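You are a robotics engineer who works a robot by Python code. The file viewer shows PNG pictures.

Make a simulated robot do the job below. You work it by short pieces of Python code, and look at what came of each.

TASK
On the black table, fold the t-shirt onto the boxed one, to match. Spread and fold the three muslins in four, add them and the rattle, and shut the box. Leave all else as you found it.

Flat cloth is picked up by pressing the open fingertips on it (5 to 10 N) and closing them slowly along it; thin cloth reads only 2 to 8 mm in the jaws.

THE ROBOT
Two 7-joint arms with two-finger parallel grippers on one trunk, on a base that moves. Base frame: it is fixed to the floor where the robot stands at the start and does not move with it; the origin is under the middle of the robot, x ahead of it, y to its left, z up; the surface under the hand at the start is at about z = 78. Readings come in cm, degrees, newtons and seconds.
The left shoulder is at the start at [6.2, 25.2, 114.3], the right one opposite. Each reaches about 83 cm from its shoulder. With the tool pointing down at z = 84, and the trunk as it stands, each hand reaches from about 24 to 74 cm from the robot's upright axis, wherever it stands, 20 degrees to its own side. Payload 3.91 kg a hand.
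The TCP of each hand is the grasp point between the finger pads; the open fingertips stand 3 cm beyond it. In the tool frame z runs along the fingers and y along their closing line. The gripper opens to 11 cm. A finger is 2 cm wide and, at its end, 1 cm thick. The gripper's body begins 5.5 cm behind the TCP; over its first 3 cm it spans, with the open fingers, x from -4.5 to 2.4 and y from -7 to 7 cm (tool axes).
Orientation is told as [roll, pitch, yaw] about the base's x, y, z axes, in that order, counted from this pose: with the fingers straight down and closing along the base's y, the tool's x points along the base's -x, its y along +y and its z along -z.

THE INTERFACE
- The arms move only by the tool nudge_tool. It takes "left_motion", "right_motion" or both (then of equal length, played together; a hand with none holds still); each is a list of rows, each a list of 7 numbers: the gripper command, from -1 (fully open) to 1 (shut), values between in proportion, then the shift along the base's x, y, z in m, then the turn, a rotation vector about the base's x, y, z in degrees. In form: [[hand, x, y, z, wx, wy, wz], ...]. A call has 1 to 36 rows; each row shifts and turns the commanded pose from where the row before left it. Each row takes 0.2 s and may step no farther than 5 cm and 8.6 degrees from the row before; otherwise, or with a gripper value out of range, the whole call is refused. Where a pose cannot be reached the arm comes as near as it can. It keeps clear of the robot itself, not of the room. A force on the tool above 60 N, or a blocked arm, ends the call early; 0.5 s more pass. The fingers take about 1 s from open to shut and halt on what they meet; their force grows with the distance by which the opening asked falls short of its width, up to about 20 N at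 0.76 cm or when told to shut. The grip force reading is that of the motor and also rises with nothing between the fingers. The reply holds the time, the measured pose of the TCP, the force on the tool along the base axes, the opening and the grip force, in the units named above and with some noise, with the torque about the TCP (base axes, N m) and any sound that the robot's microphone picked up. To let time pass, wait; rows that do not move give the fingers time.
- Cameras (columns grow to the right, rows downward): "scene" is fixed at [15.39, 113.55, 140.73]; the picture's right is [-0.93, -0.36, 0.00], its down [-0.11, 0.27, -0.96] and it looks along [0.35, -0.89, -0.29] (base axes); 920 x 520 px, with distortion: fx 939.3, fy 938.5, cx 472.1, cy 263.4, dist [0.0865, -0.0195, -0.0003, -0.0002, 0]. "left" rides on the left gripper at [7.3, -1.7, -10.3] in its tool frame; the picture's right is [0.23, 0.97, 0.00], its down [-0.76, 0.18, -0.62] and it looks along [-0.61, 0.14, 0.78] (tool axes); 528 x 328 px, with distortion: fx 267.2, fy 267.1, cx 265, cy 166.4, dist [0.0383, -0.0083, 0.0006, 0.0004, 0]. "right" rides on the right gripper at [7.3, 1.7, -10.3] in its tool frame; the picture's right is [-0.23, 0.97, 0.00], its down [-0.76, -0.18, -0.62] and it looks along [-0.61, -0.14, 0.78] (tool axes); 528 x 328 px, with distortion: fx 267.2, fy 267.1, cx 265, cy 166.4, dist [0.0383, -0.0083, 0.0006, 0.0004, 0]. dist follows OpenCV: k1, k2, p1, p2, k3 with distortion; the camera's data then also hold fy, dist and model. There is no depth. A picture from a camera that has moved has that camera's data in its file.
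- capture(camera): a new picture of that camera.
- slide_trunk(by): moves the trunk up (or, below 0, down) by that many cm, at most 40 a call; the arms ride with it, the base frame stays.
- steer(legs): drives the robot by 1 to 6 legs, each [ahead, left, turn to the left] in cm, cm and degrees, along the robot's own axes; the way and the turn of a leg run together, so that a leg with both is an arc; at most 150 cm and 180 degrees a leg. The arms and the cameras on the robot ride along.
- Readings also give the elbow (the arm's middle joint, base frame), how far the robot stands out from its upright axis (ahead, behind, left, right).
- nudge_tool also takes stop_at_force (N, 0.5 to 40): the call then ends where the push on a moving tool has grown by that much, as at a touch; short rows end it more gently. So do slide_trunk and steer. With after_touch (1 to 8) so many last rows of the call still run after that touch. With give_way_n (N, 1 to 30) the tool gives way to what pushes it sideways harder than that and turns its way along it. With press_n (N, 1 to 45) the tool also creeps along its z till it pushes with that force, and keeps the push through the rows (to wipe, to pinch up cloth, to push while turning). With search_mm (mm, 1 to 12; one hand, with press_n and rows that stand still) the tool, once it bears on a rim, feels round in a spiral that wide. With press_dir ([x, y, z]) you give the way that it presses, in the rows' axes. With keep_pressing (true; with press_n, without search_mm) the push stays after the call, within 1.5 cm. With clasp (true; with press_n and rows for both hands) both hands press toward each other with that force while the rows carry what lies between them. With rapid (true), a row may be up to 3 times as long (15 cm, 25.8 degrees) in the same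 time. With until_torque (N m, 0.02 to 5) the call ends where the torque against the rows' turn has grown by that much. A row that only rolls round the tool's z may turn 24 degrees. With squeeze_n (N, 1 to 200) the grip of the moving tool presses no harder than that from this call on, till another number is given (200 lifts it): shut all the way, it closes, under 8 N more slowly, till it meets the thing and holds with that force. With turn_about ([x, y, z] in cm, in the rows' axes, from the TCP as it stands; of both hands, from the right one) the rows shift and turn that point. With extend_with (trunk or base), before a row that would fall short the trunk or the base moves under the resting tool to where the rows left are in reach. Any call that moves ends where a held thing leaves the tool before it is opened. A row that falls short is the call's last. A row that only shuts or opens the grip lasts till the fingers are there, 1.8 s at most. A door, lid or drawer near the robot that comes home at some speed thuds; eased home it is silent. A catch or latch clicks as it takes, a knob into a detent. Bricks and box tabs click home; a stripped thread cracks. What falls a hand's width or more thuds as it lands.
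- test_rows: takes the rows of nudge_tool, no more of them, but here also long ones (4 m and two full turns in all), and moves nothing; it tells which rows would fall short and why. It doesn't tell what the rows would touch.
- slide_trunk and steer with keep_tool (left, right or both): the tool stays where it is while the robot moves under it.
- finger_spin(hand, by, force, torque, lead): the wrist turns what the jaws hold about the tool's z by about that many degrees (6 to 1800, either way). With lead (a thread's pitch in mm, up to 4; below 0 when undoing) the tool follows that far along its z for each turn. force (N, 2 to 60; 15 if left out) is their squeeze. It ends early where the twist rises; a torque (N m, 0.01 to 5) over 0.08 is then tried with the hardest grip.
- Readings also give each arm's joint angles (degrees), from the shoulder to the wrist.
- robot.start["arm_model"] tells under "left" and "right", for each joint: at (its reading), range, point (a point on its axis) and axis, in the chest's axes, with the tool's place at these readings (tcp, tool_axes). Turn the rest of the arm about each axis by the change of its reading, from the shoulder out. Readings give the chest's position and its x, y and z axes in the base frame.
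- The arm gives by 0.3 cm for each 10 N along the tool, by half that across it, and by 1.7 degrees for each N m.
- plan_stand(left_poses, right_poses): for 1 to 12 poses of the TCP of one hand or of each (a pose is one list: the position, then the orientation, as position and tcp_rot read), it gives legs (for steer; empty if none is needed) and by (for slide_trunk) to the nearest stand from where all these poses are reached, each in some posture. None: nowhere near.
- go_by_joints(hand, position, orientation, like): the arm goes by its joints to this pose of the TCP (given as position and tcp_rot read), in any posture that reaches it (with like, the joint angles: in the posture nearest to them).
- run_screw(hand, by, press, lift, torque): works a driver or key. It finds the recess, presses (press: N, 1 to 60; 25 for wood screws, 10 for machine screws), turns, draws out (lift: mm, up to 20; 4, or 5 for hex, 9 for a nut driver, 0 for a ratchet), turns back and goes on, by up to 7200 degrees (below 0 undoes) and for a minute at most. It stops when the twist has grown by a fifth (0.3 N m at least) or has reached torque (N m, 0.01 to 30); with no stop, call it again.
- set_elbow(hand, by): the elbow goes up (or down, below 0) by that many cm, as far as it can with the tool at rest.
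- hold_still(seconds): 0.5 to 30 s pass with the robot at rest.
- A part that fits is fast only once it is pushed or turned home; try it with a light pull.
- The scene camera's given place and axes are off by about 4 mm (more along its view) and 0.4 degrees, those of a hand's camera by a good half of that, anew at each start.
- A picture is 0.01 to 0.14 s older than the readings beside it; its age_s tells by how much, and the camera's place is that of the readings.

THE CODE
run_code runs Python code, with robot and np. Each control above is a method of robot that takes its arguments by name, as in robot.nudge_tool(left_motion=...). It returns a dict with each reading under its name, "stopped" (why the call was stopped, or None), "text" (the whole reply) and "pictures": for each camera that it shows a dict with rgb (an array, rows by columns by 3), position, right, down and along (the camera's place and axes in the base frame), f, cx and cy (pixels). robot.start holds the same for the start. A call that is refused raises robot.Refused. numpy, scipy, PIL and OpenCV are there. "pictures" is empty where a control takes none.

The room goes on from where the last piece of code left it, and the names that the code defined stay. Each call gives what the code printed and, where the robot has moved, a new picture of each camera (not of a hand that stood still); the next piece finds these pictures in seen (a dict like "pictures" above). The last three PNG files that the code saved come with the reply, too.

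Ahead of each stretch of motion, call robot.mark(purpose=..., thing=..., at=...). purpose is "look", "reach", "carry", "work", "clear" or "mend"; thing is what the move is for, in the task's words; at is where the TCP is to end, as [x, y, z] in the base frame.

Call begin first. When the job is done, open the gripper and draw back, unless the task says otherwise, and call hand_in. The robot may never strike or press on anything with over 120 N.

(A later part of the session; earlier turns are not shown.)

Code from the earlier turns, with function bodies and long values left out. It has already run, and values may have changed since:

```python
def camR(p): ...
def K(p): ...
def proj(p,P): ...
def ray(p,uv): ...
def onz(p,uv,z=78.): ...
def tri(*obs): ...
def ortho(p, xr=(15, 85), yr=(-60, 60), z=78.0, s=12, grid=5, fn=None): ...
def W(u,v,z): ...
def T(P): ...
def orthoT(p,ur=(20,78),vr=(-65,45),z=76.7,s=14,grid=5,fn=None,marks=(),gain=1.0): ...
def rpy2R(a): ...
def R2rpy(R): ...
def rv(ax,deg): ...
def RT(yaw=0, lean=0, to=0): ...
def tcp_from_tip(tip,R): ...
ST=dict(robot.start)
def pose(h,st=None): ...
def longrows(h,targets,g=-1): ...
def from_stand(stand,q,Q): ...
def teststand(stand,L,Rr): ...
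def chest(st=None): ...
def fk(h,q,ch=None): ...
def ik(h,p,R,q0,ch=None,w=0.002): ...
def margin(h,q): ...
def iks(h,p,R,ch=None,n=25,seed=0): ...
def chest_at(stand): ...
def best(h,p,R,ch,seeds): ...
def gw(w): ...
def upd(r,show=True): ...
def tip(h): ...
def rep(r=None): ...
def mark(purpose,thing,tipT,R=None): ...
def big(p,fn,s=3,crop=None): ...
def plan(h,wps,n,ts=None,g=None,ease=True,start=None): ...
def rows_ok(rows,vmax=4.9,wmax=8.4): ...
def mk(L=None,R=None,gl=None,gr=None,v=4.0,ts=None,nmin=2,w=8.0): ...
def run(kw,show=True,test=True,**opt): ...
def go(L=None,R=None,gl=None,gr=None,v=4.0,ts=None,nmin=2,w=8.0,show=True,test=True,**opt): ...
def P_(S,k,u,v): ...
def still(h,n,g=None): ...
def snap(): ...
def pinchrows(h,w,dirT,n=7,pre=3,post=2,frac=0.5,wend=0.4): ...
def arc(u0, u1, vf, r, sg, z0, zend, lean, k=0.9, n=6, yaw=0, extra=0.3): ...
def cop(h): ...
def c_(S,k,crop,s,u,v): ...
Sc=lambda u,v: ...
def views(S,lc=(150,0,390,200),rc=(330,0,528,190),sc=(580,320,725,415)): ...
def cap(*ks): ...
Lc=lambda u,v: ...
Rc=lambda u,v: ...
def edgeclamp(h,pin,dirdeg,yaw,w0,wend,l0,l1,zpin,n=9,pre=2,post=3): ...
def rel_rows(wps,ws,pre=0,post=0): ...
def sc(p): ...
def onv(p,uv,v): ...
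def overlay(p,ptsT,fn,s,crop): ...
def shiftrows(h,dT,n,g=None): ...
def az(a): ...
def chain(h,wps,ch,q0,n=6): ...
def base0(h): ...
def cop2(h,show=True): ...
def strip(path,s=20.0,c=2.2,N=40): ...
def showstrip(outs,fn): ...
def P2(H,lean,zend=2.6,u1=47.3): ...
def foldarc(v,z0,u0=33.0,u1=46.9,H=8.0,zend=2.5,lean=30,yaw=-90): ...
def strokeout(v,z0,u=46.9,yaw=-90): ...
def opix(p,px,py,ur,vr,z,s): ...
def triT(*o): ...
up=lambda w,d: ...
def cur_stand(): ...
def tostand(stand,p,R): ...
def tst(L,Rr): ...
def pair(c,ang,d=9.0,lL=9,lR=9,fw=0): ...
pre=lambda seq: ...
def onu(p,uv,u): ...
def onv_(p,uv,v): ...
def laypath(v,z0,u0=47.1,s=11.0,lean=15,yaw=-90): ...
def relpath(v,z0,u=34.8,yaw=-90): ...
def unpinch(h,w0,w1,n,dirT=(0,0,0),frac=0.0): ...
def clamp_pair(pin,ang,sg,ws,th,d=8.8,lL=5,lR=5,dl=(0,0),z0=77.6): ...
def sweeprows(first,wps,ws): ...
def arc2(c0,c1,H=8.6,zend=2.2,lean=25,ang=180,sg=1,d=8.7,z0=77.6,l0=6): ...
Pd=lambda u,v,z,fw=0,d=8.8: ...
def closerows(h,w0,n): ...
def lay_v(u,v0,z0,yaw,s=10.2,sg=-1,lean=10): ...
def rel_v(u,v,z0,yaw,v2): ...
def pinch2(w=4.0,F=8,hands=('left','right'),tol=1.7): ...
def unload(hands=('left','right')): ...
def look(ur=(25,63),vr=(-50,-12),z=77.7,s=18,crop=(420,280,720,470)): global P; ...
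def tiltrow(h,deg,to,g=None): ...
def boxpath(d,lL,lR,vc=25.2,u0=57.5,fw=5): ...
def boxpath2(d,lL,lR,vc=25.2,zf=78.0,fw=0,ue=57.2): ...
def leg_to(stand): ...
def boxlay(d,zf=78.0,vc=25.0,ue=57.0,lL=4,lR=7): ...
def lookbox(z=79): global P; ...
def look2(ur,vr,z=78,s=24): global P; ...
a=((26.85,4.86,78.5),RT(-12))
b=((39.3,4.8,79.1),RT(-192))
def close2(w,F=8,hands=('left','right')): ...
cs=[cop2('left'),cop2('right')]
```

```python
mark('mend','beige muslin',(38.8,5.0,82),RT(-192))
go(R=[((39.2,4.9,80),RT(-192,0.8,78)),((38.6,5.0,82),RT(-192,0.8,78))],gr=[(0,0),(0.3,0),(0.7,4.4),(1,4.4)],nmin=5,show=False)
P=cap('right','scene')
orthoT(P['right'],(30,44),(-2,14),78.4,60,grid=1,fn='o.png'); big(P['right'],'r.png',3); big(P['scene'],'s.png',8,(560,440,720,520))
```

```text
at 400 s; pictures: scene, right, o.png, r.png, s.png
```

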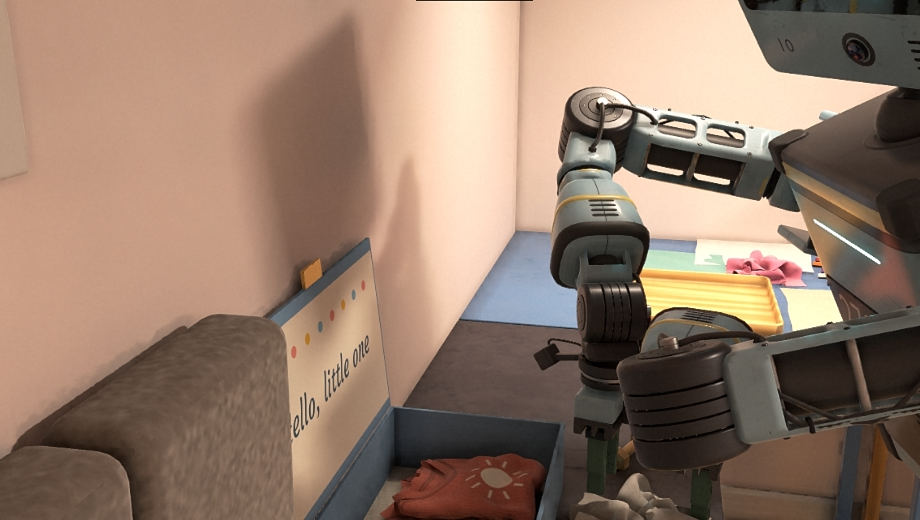

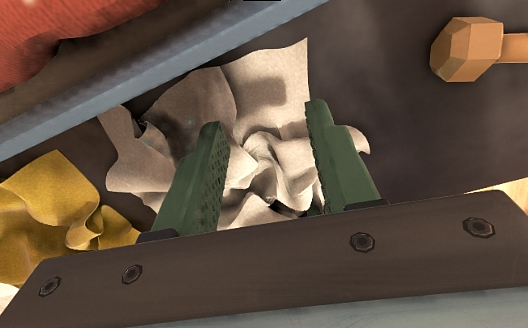

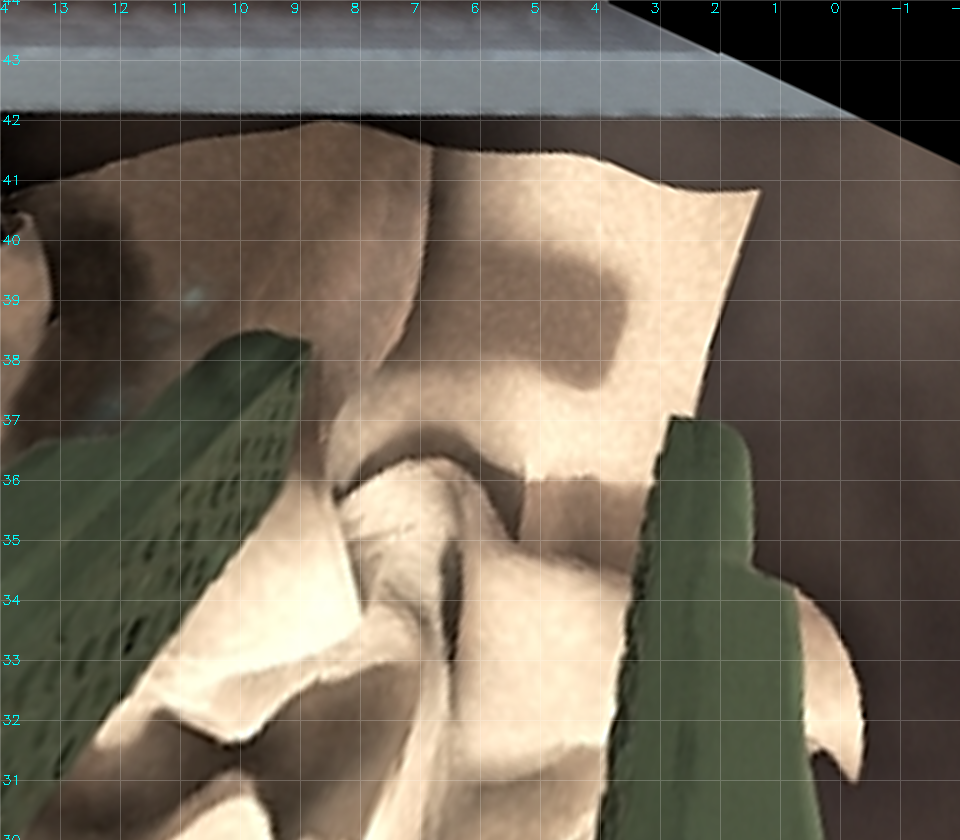

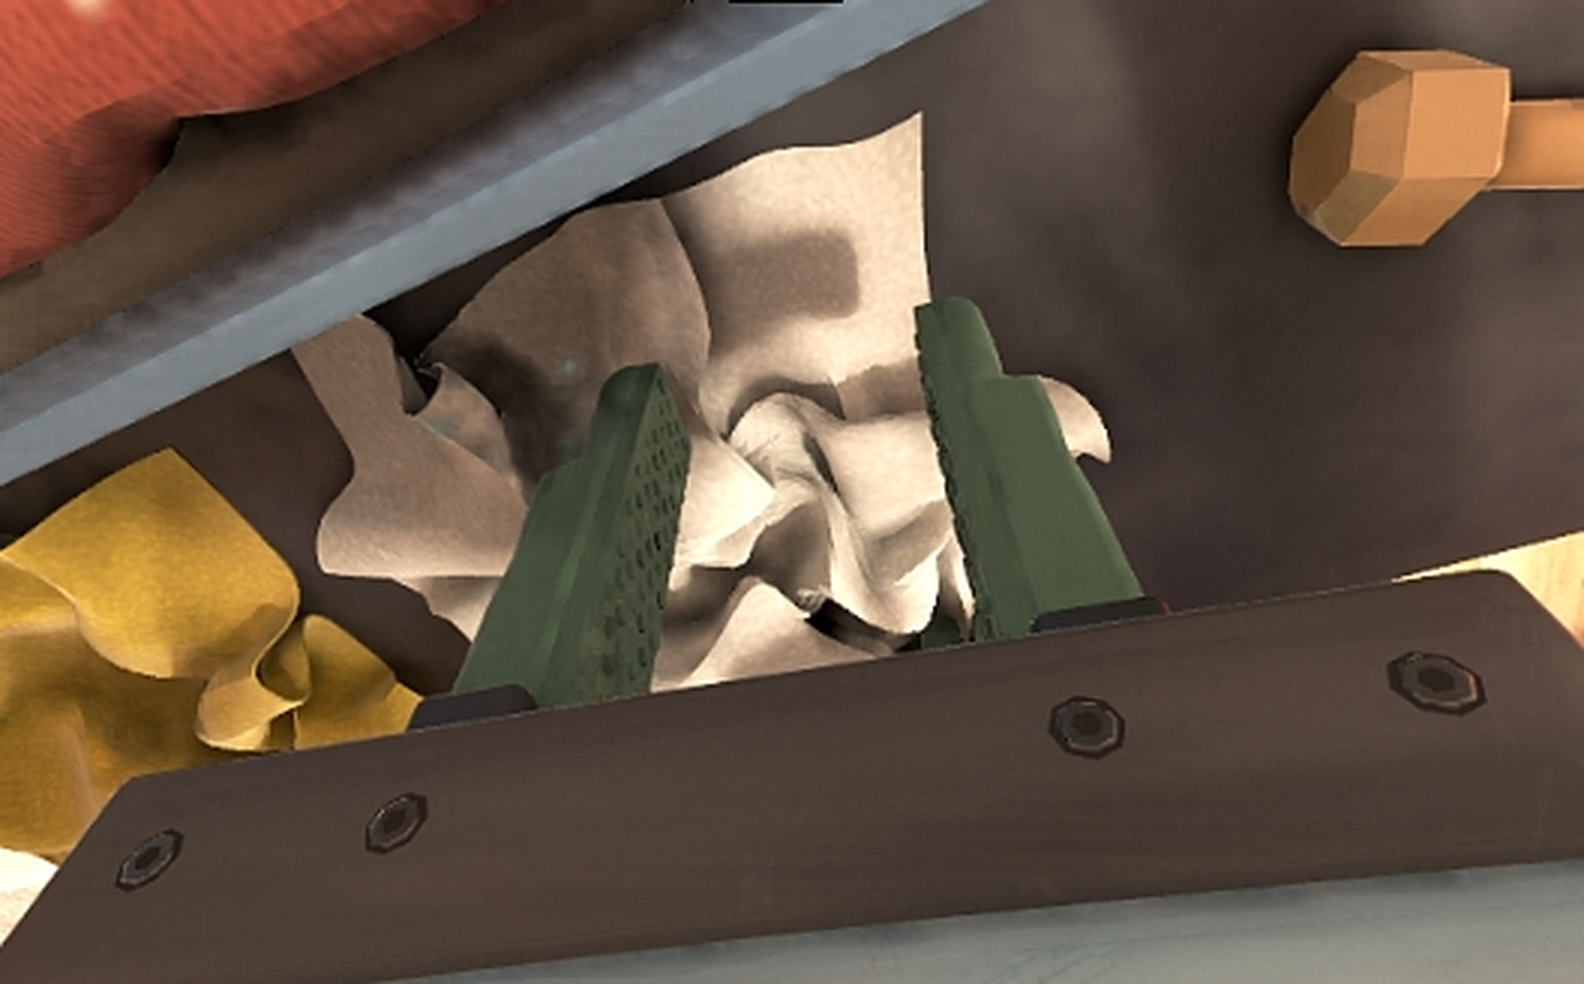

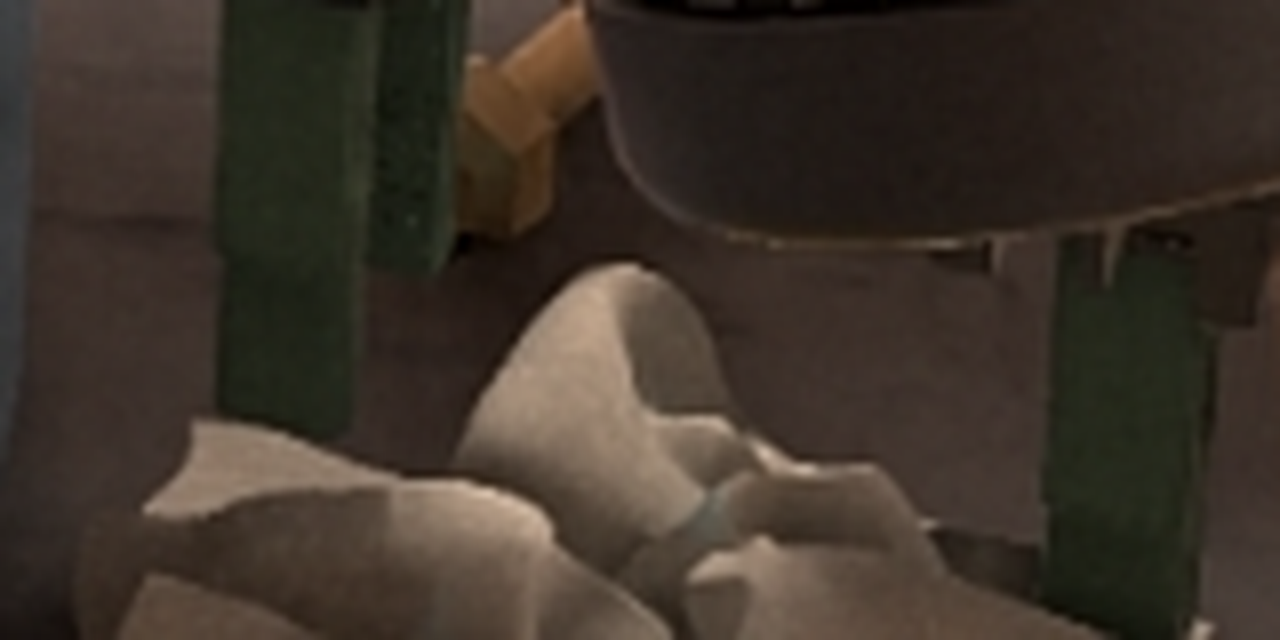

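```python
S=sc(P['scene'])
print(triT((S,(584.4,492.5)),(P['right'],(307,37.5))))
print(triT((S,(578,504)),(P['right'],(262,50))), triT((S,(578,504)),(P['right'],(220,66))))
print(T(P['right']['position']))
```

```text
(array([40.83,  1.36, 77.78]), array([0.21, 0.21]))
(array([41.37,  4.12, 77.7 ]), array([0.26, 0.26])) (array([41.56,  6.55, 79.05]), array([0.1, 0.1]))
[45.23087372  1.69143795 95.31      ]
at 400 s; pictures: none, as the robot has not moved
```

```python
b=((39.9,4.65,79.1),RT(-189,1.8,81))
mark('mend','beige muslin',(39.9,4.65,78.3),b[1])
go(R=[up(b,1.5),b],gr=4.4,v=2.5,nmin=3,show=False)
base0('right')
run({'right_motion':still('right',5)},test=False,press_n=9,keep_pressing=True,show=False)
c=cop2('right')
if abs(c)<1.3:
    run({'right_motion':unpinch('right',4.4,1.3,8)+[[1.,0,0,0,0,0,0] for _ in range(2)]},test=False,press_n=9)
P=cap('right','scene'); big(P['right'],'r.png',2)
```

```text
right CoP along tool y (az -99) 2.59 tool x -0.36 F [-0.4 -1.  11. ] tip [39.87  4.67 78.29]
at 402 s; pictures: scene, right, r.png
```

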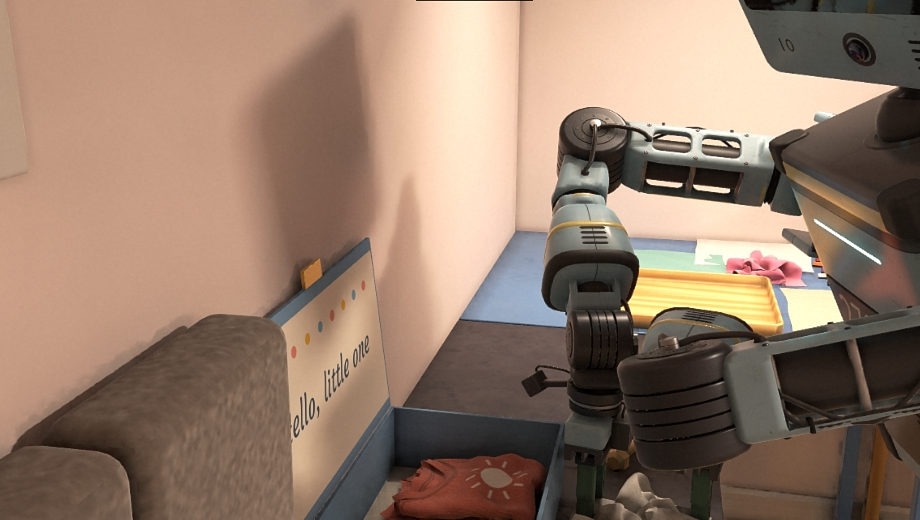

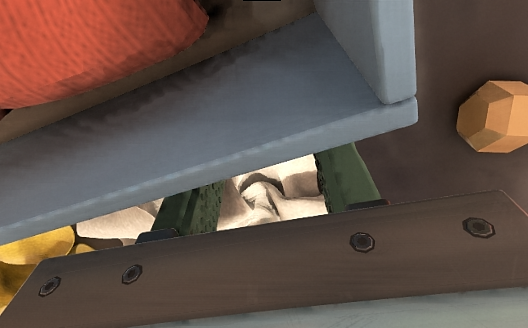

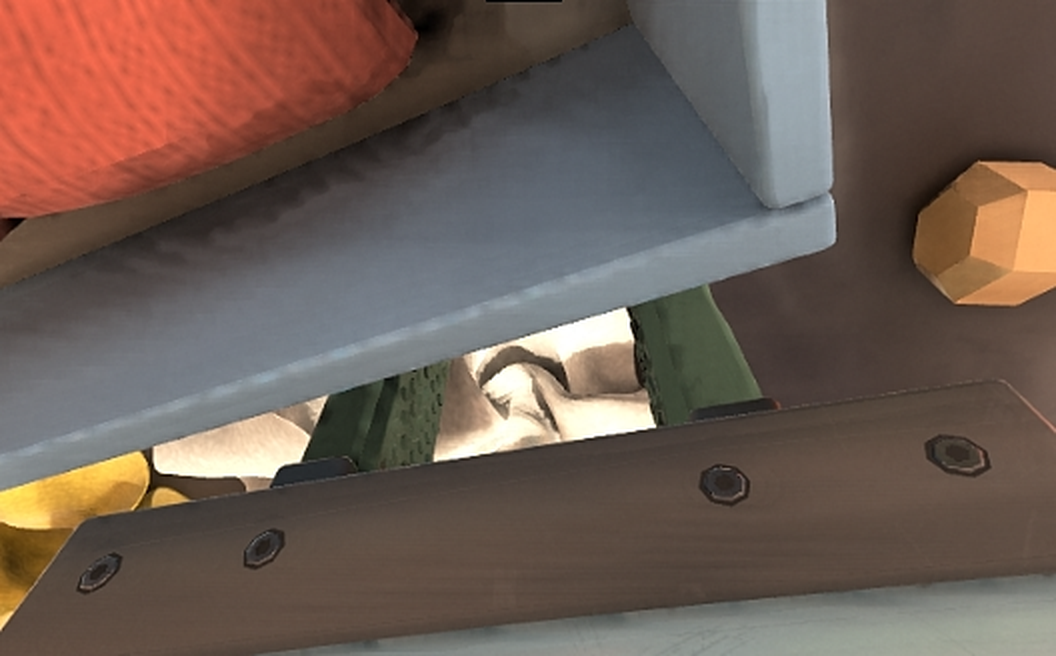

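```python
run({'right_motion':tiltrow('right',-0.75,81)+still('right',2)},test=False,press_n=9,keep_pressing=True,show=False)
c=cop2('right')
if abs(c)<1.5:
    run({'right_motion':unpinch('right',4.4,1.3,8)+[[1.,0,0,0,0,0,0] for _ in range(2)]},test=False,press_n=9)
P=cap('right','scene'); big(P['right'],'r.png',2)
```

```text
right CoP along tool y (az -99) 1.37 tool x -0.3 F [-0.3 -1.8 11.1] tip [39.88  4.66 78.28]
  > right joints allow a turn about the tool's z of: [60.0, -280.0]
 t=407.0 left: tip [26.82  4.95 77.86] rot [0.7, -0.3, -2.1] F [-0.4, -0.1, 0.6] open 0.22 gf 19.9 q [103, 3, -108, 116, 70, -80, 92] el [ 31.  35. 106.]
 t=407.0 right: tip [39.92  4.73 78.29] rot [-1.3, 0.2, -178.9] F [0.2, -0.3, 8.9] open 0.22 gf 19.8 q [125, 16, -127, 111, -95, 54, 114] el [ 43. -21. 118.]
at 407 s; pictures: scene, right, r.png
```

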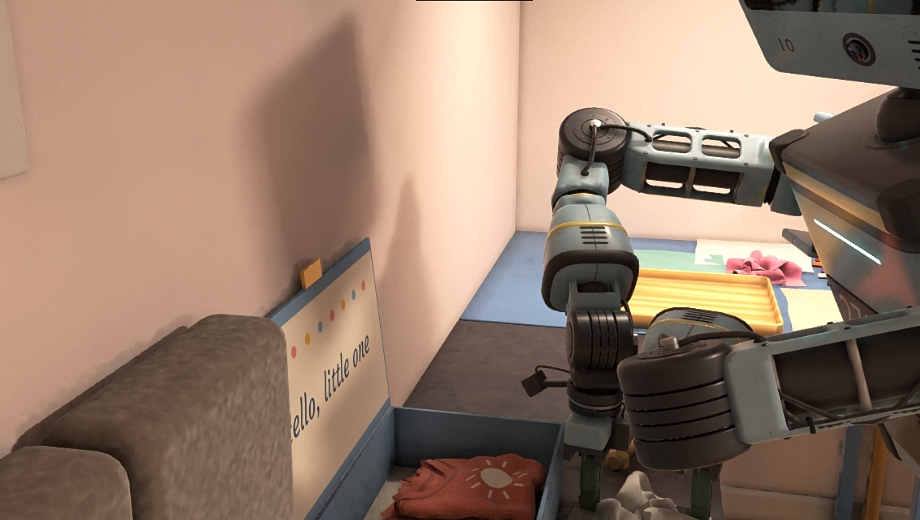

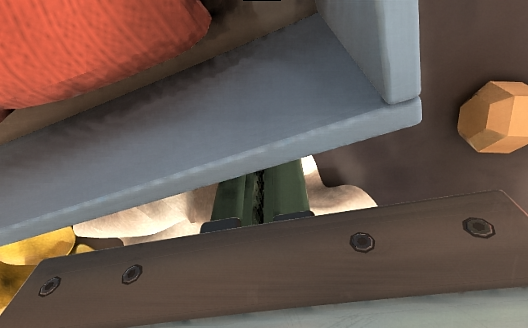

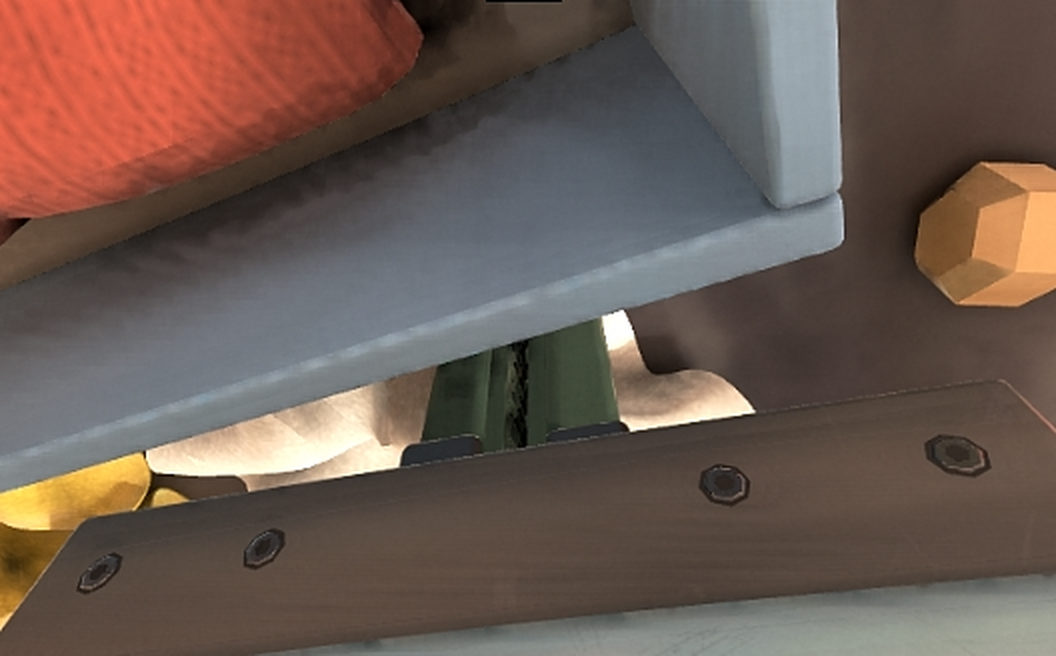

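```python
WS=(-1.0,-23.8,4.0)
def fromstand(stand,p,R):   # pose that becomes (p,R) after driving to stand
    return tostand(stand,p,R)
aE=fromstand(WS,(34.6,-19.5,108),RT(0)); bE=fromstand(WS,(55.4,-19.5,108.6),RT(-180))
print(np.round(aE[0],1),np.round(bE[0],1))
L=[((26.6,5.5,84),RT(-9)),((25.8,8.5,97),RT(0)),((27.5,13,105),RT(10)),aE]
Rr=[((39.9,5.4,84.6),RT(-187)),((41.3,9.0,97.6),RT(-180)),((45.5,16,105.6),RT(-170)),bE]
print(tst(L,Rr))
```

```text
[ 30.9  18.1 108. ] [ 50.7  24.6 108.6]
right hand would fall short: row 4 (row 4: the arm would meet the robot's body; short by 2.3 cm and 2.0 degrees; no clear posture reaches the last pose from here; it does with the base 10.0 cm ahead and 0.0 to the left; it does with the tool turned by [14.0, -4.0, 0.0] degrees about the base axes; with extend_with the robot looks for a place from which the rows are in reach)
at 407 s; pictures: scene
```

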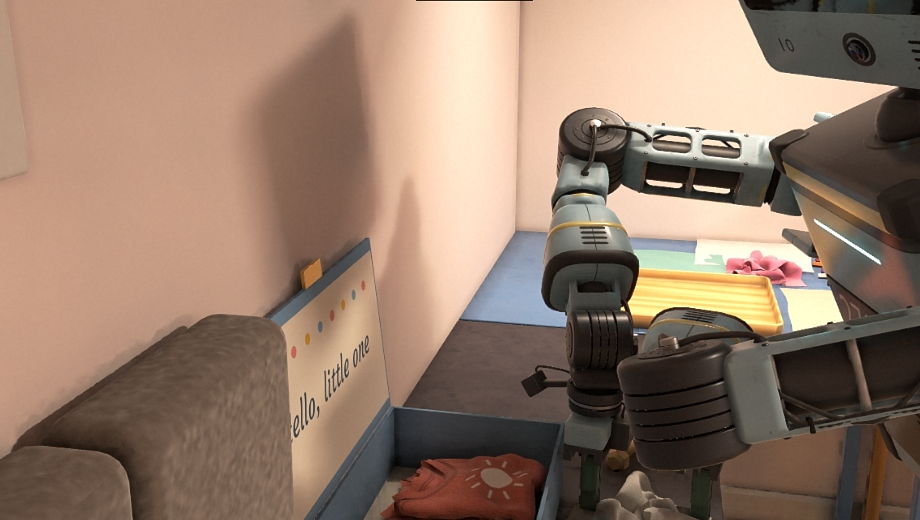

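```python
def flatlay(v0,uL=34.2,uR=56.0,s=20.0,z0=77.6):
    path=[(v0,s+1.0,0),(v0-2.2,s-2.4,1),(v0-10,s-9.8,4),(v0-16.5,4.0,8),(v0-19.6,1.6,10),(v0-21,0.9,10)]
    return [((uL,v,z0+h),RT(0,l,90)) for v,h,l in path],[((uR,v,z0+h+0.6),RT(-180,l,90)) for v,h,l in path]
for WS in [(-1,-23.8,4),(-1,-22,4),(-1,-22,6)]:
  for vc,uR in [(-23,54.5),(-21.5,54.5)]:
    aE=tostand(WS,(uR-20.8,vc,107.5),RT(0)); bE=tostand(WS,(uR,vc,108.1),RT(-180))
    l2,r2=flatlay(-19.0,33.5,55.3)
    L=[((26.6,5.5,84),RT(-9)),((25.8,7.5,97),RT(0)),((27.5,11,105),RT(10)),aE]+[tostand(WS,*p) for p in l2]
    Rr=[((39.9,5.4,84.6),RT(-187)),((41.3,8.0,97.6),RT(-180)),((45.5,14,105.6),RT(-170)),bE]+[tostand(WS,*p) for p in r2]
    print(WS,vc,np.round(aE[0],1),np.round(bE[0],1),tst(L,Rr)[:120])
```

```text
(-1, -23.8, 4) -23 [ 31.2  14.5 107.5] [ 50.9  21.  108.1] every row is in reach
(-1, -23.8, 4) -21.5 [ 30.7  16.  107.5] [ 50.5  22.4 108.1] every row is in reach
(-1, -22, 4) -23 [ 31.7  12.8 107.5] [ 51.5  19.3 108.1] every row is in reach
(-1, -22, 4) -21.5 [ 31.3  14.2 107.5] [ 51.   20.7 108.1] every row is in reach
(-1, -22, 6) -23 [ 32.   11.7 107.5] [ 52.   17.4 108.1] left hand would fall short: row 10 (row 10: the arm would meet the robot's body; short by 1.5 cm and 0.0 degrees; no cle
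(-1, -22, 6) -21.5 [ 31.6  13.1 107.5] [ 51.6  18.9 108.1] left hand would fall short: row 10 (row 10: the arm would meet the robot's body; short by 1.5 cm and 0.0 degrees; no cle
at 407 s; pictures: scene
```

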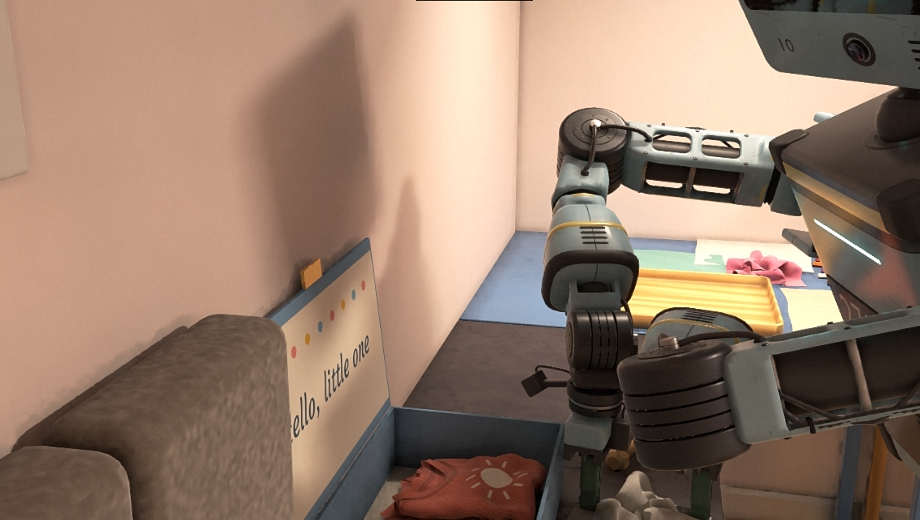

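```python
WS=(-1,-22.5,4)
aE=tostand(WS,(34.2,-21.5,107.5),RT(0)); bE=tostand(WS,(54.5,-21.5,108.1),RT(-180))
L=[((26.6,5.5,84),RT(-9)),((26.0,7.5,97),RT(0)),((28,11,105),RT(10)),aE]
Rr=[((39.9,5.4,84.6),RT(-187)),((41.3,8.0,97.6),RT(-180)),((45.5,14,105.6),RT(-170)),bE]
mark('work','beige muslin',aE[0],aE[1])
go(L=L,R=Rr,v=3.3)
P=cap(); big(P['scene'],'s.png',2); big(P['left'],'l.png',2); big(P['right'],'r.png',2)
```

```text
> left joints allow a turn about the tool's z of: [280.0, -90.0]
  > right joints allow a turn about the tool's z of: [90.0, -220.0]
 t=410.7 left: tip [ 31.55  14.83 107.46] rot [0.0, 0.4, 28.1] F [-0.3, -0.8, -0.2] open 0.2 gf 19.5 q [131, 22, -77, 118, 111, -99, 105] el [ 27.  45. 123.]
 t=410.7 right: tip [ 50.78  21.02 107.73] rot [0.2, 0.0, -152.1] F [-0.4, 0.1, -0.4] open 0.2 gf 20.3 q [139, -8, -102, 52, -63, 93, 52] el [ 38.  -7. 127.]
at 411 s; pictures: scene, right, left, s.png, l.png, r.png
```

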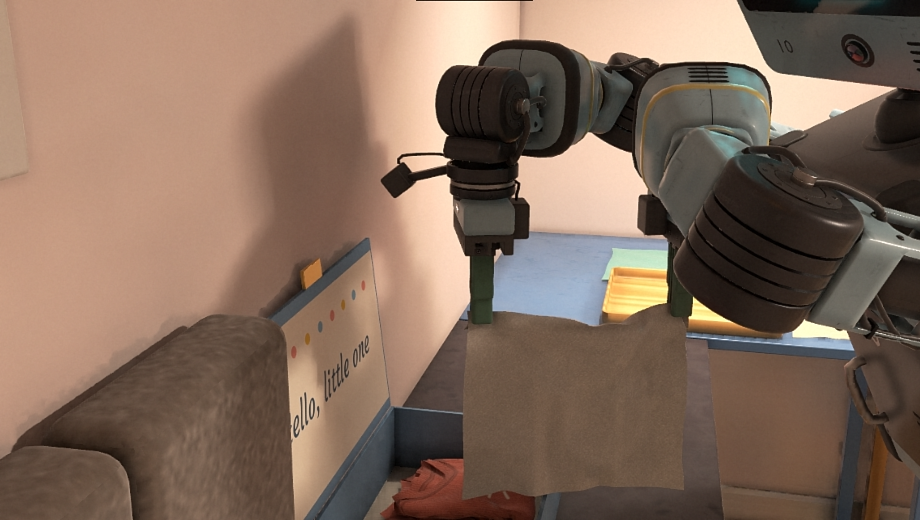

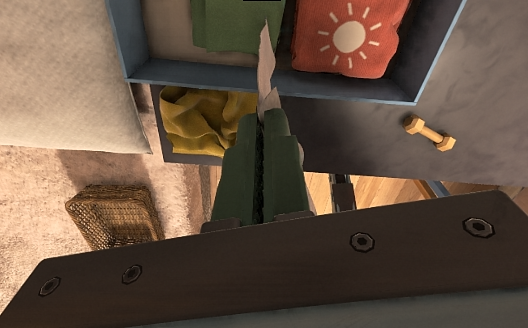

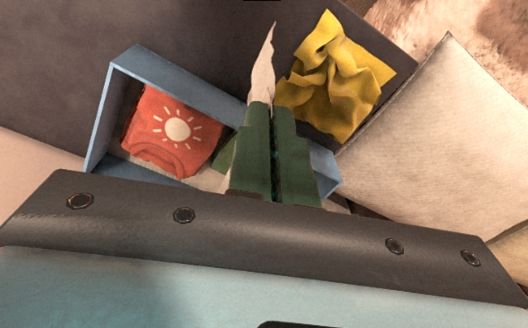

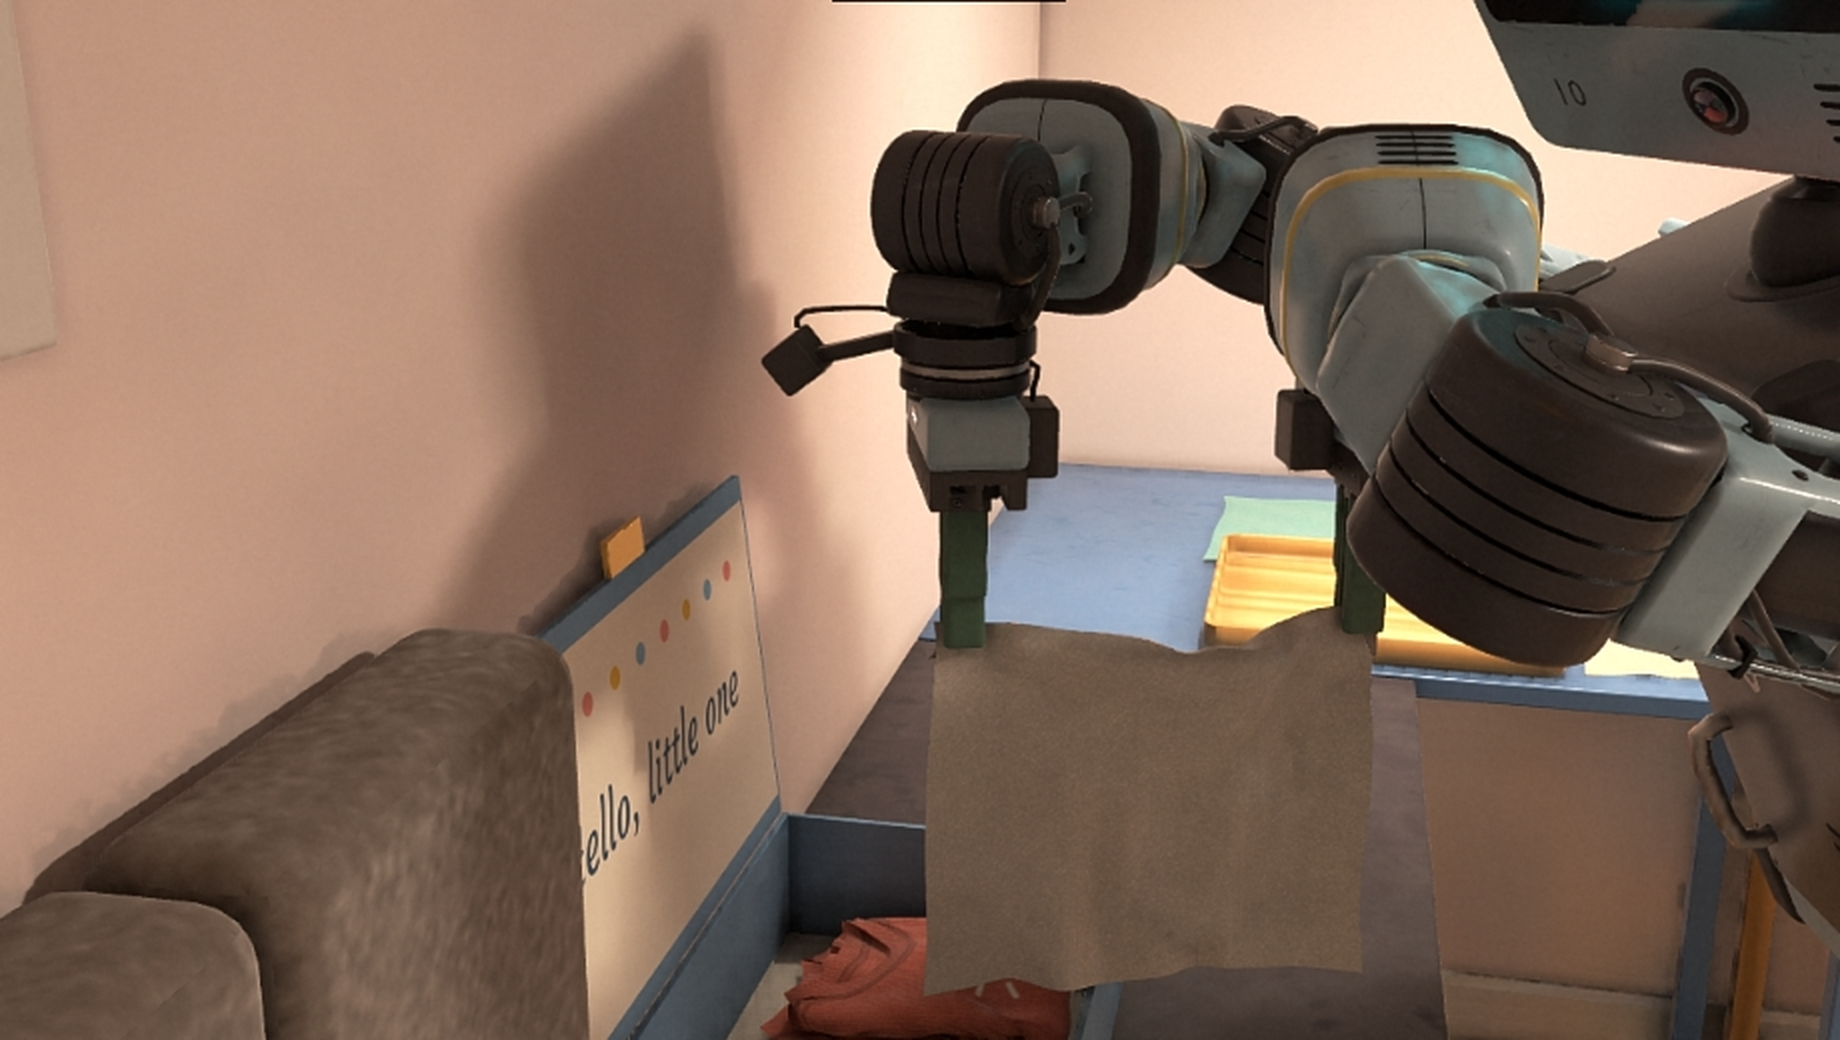

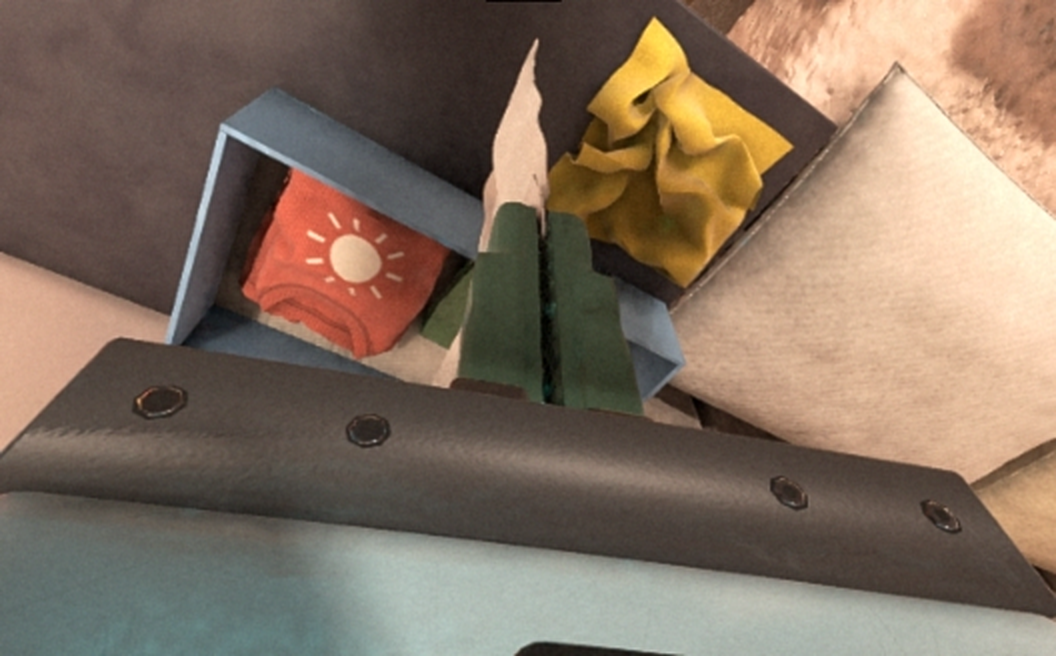

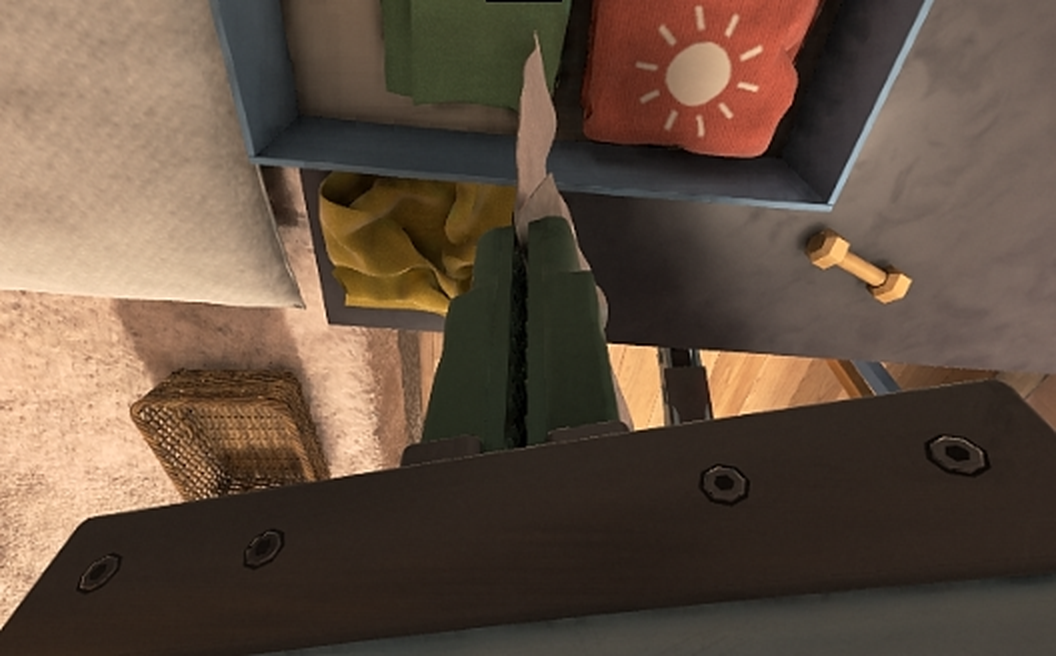

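```python
print('basket',[T(onz(P['right'],p,z)).round(0) for p,z in [((165,240),0),((150,187),18),((67,205),18)]])
print('seat',triT((P['right'],(152,153)),(P['left'],(448,32))))
lg=leg_to(WS); print(lg)
mark('carry','beige muslin',(34.2,-21.5,107.5),RT(0))
upd(robot.steer(legs=[lg])); print(cur_stand())
P=cap(); big(P['scene'],'s.png',2)
S=sc(P['scene'])
```

```text
basket [array([-112.,   81.,    0.]), array([-42.,  73.,  18.]), array([-59., 120.,  18.])]
seat (array([17.71, 45.65, 66.99]), array([0.43, 0.43]))
[-0.8, -25.6, -18.1]
 t=414.4 left: tip [ 34.3  -21.71 107.42] rot [0.0, 0.4, 9.8] F [-0.3, -0.4, -0.3] open 0.2 gf 19.4 q [131, 22, -77, 118, 111, -99, 105] el [ 40.   8. 123.]
 t=414.4 right: tip [ 54.49 -21.9  107.71] rot [0.2, 0.0, -170.5] F [-0.4, 0.0, -0.5] open 0.2 gf 19.4 q [139, -8, -102, 52, -63, 93, 52] el [ 33. -44. 127.]
(np.float64(-0.9908873799430212), np.float64(-22.723149918096073), 4.0)
at 415 s; pictures: scene, right, left, s.png
```

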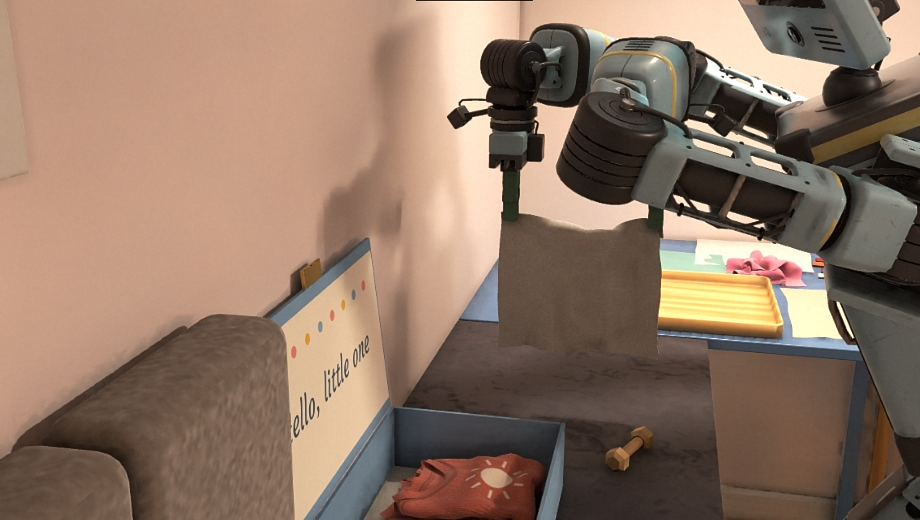

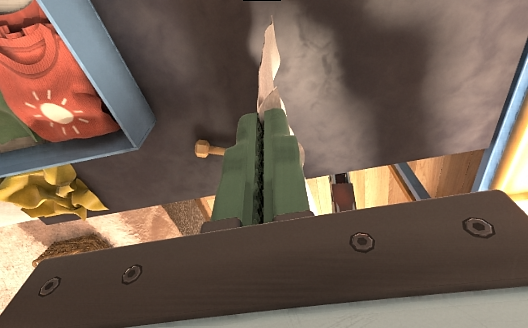

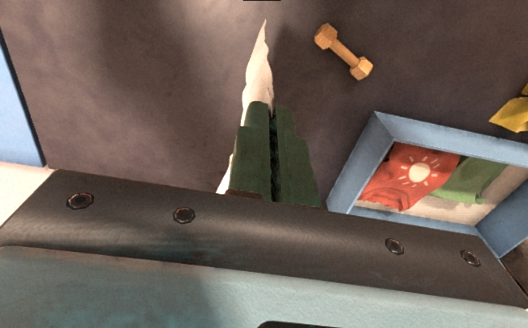

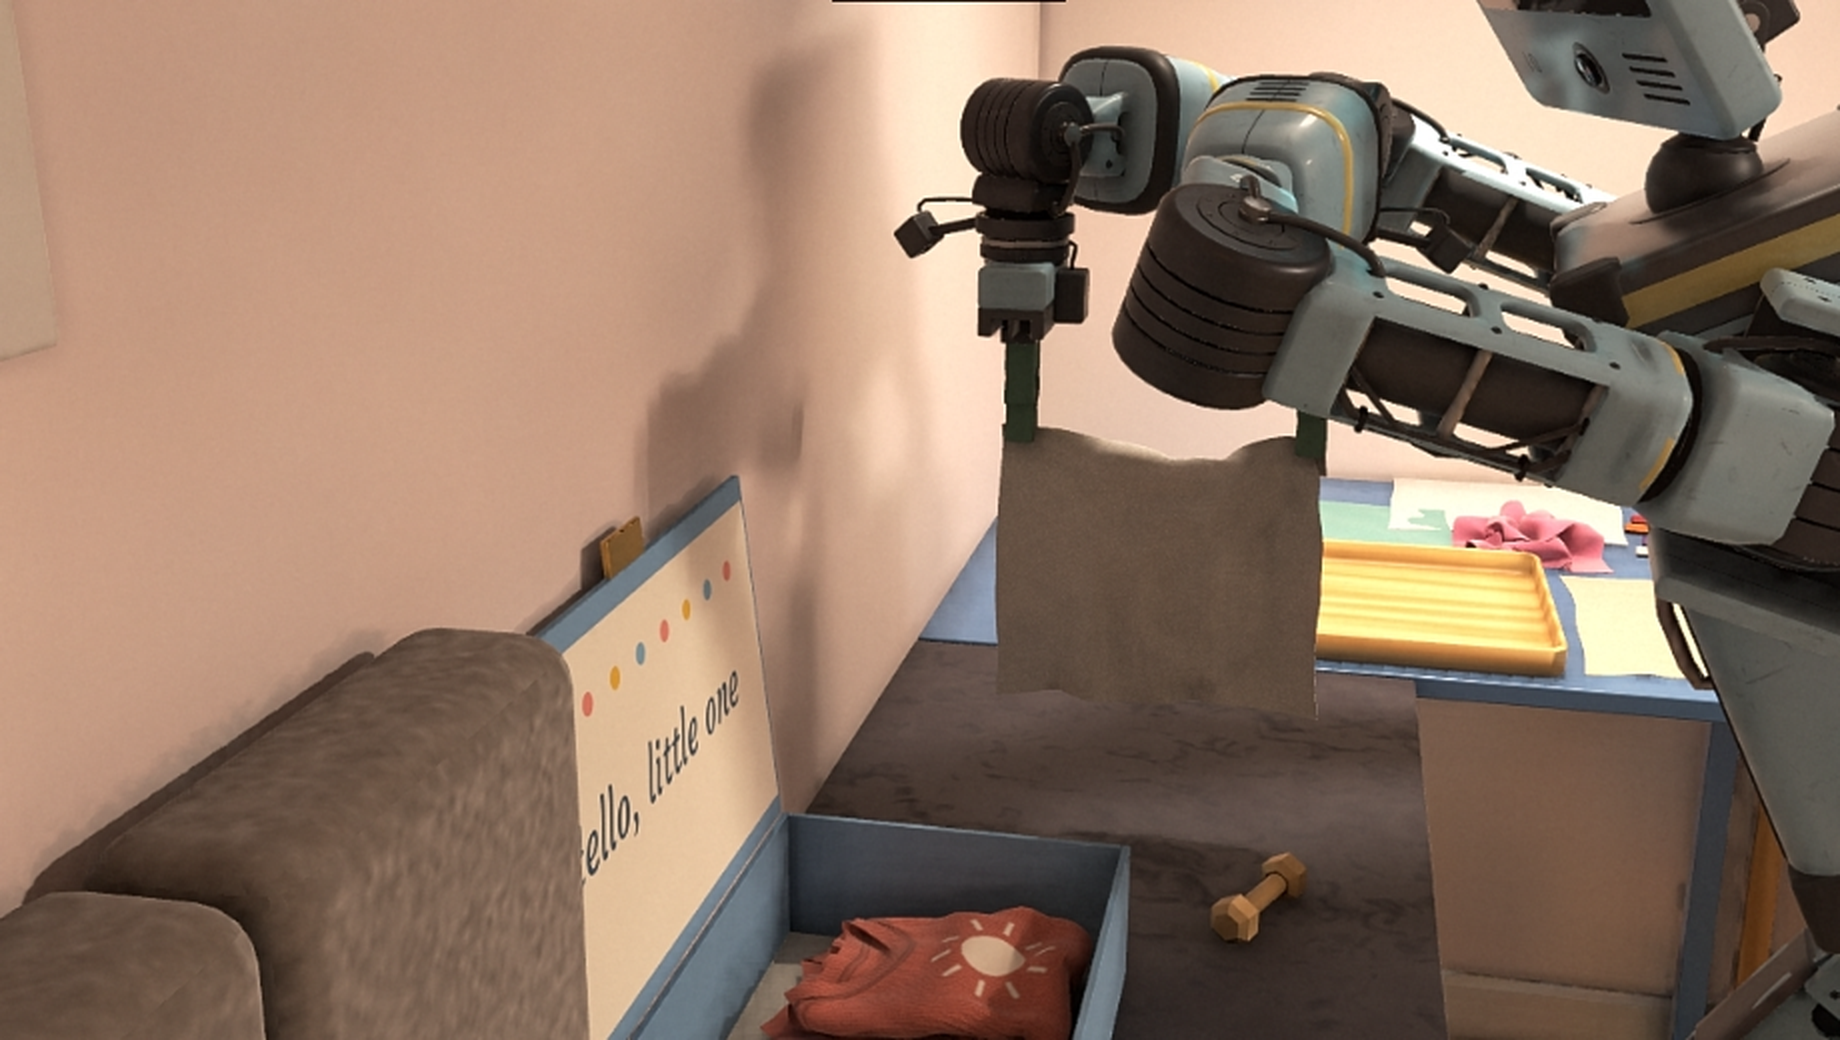

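```python
print([onv_(S,(x/2,y/2),-21.8).round(1) for x,y in [(1000,690),(1150,703),(1317,718)]])
L,Rr=flatlay(-20.0,33.9,55.4,s=20.3)
L=L[1:]; Rr=Rr[1:]
L=[((34.0,-20.6,101),RT(0))]+L; Rr=[((55.3,-20.6,101.6),RT(-180))]+Rr
mark('work','beige muslin',L[-1][0],L[-1][1])
go(L=L,R=Rr,v=2.8)
look(ur=(27,63),vr=(-52,-16))
```

```text
[array([ 55.8, -21.8,  87.6]), array([ 44.5, -21.8,  87.5]), array([ 32.4, -21.8,  87.3])]
  > left joints allow a turn about the tool's z of: [20.0, -70.0]
  > right joints allow a turn about the tool's z of: [140.0, -210.0]
 t=419.3 left: tip [ 33.92 -40.94  78.53] rot [10.1, -0.2, 9.9] F [-0.5, -0.1, -0.1] open 0.22 gf 20.0 q [99, -18, -99, 73, 77, -92, 99] el [ 36. -14. 105.]
 t=419.3 right: tip [ 55.43 -41.    79.14] rot [-9.8, -0.1, -170.0] F [-0.6, 0.1, -0.6] open 0.2 gf 20.0 q [114, 23, -113, 74, -76, 60, 40] el [ 33. -62. 113.]
at 419 s; pictures: scene, right, left, s.png, o.png
```

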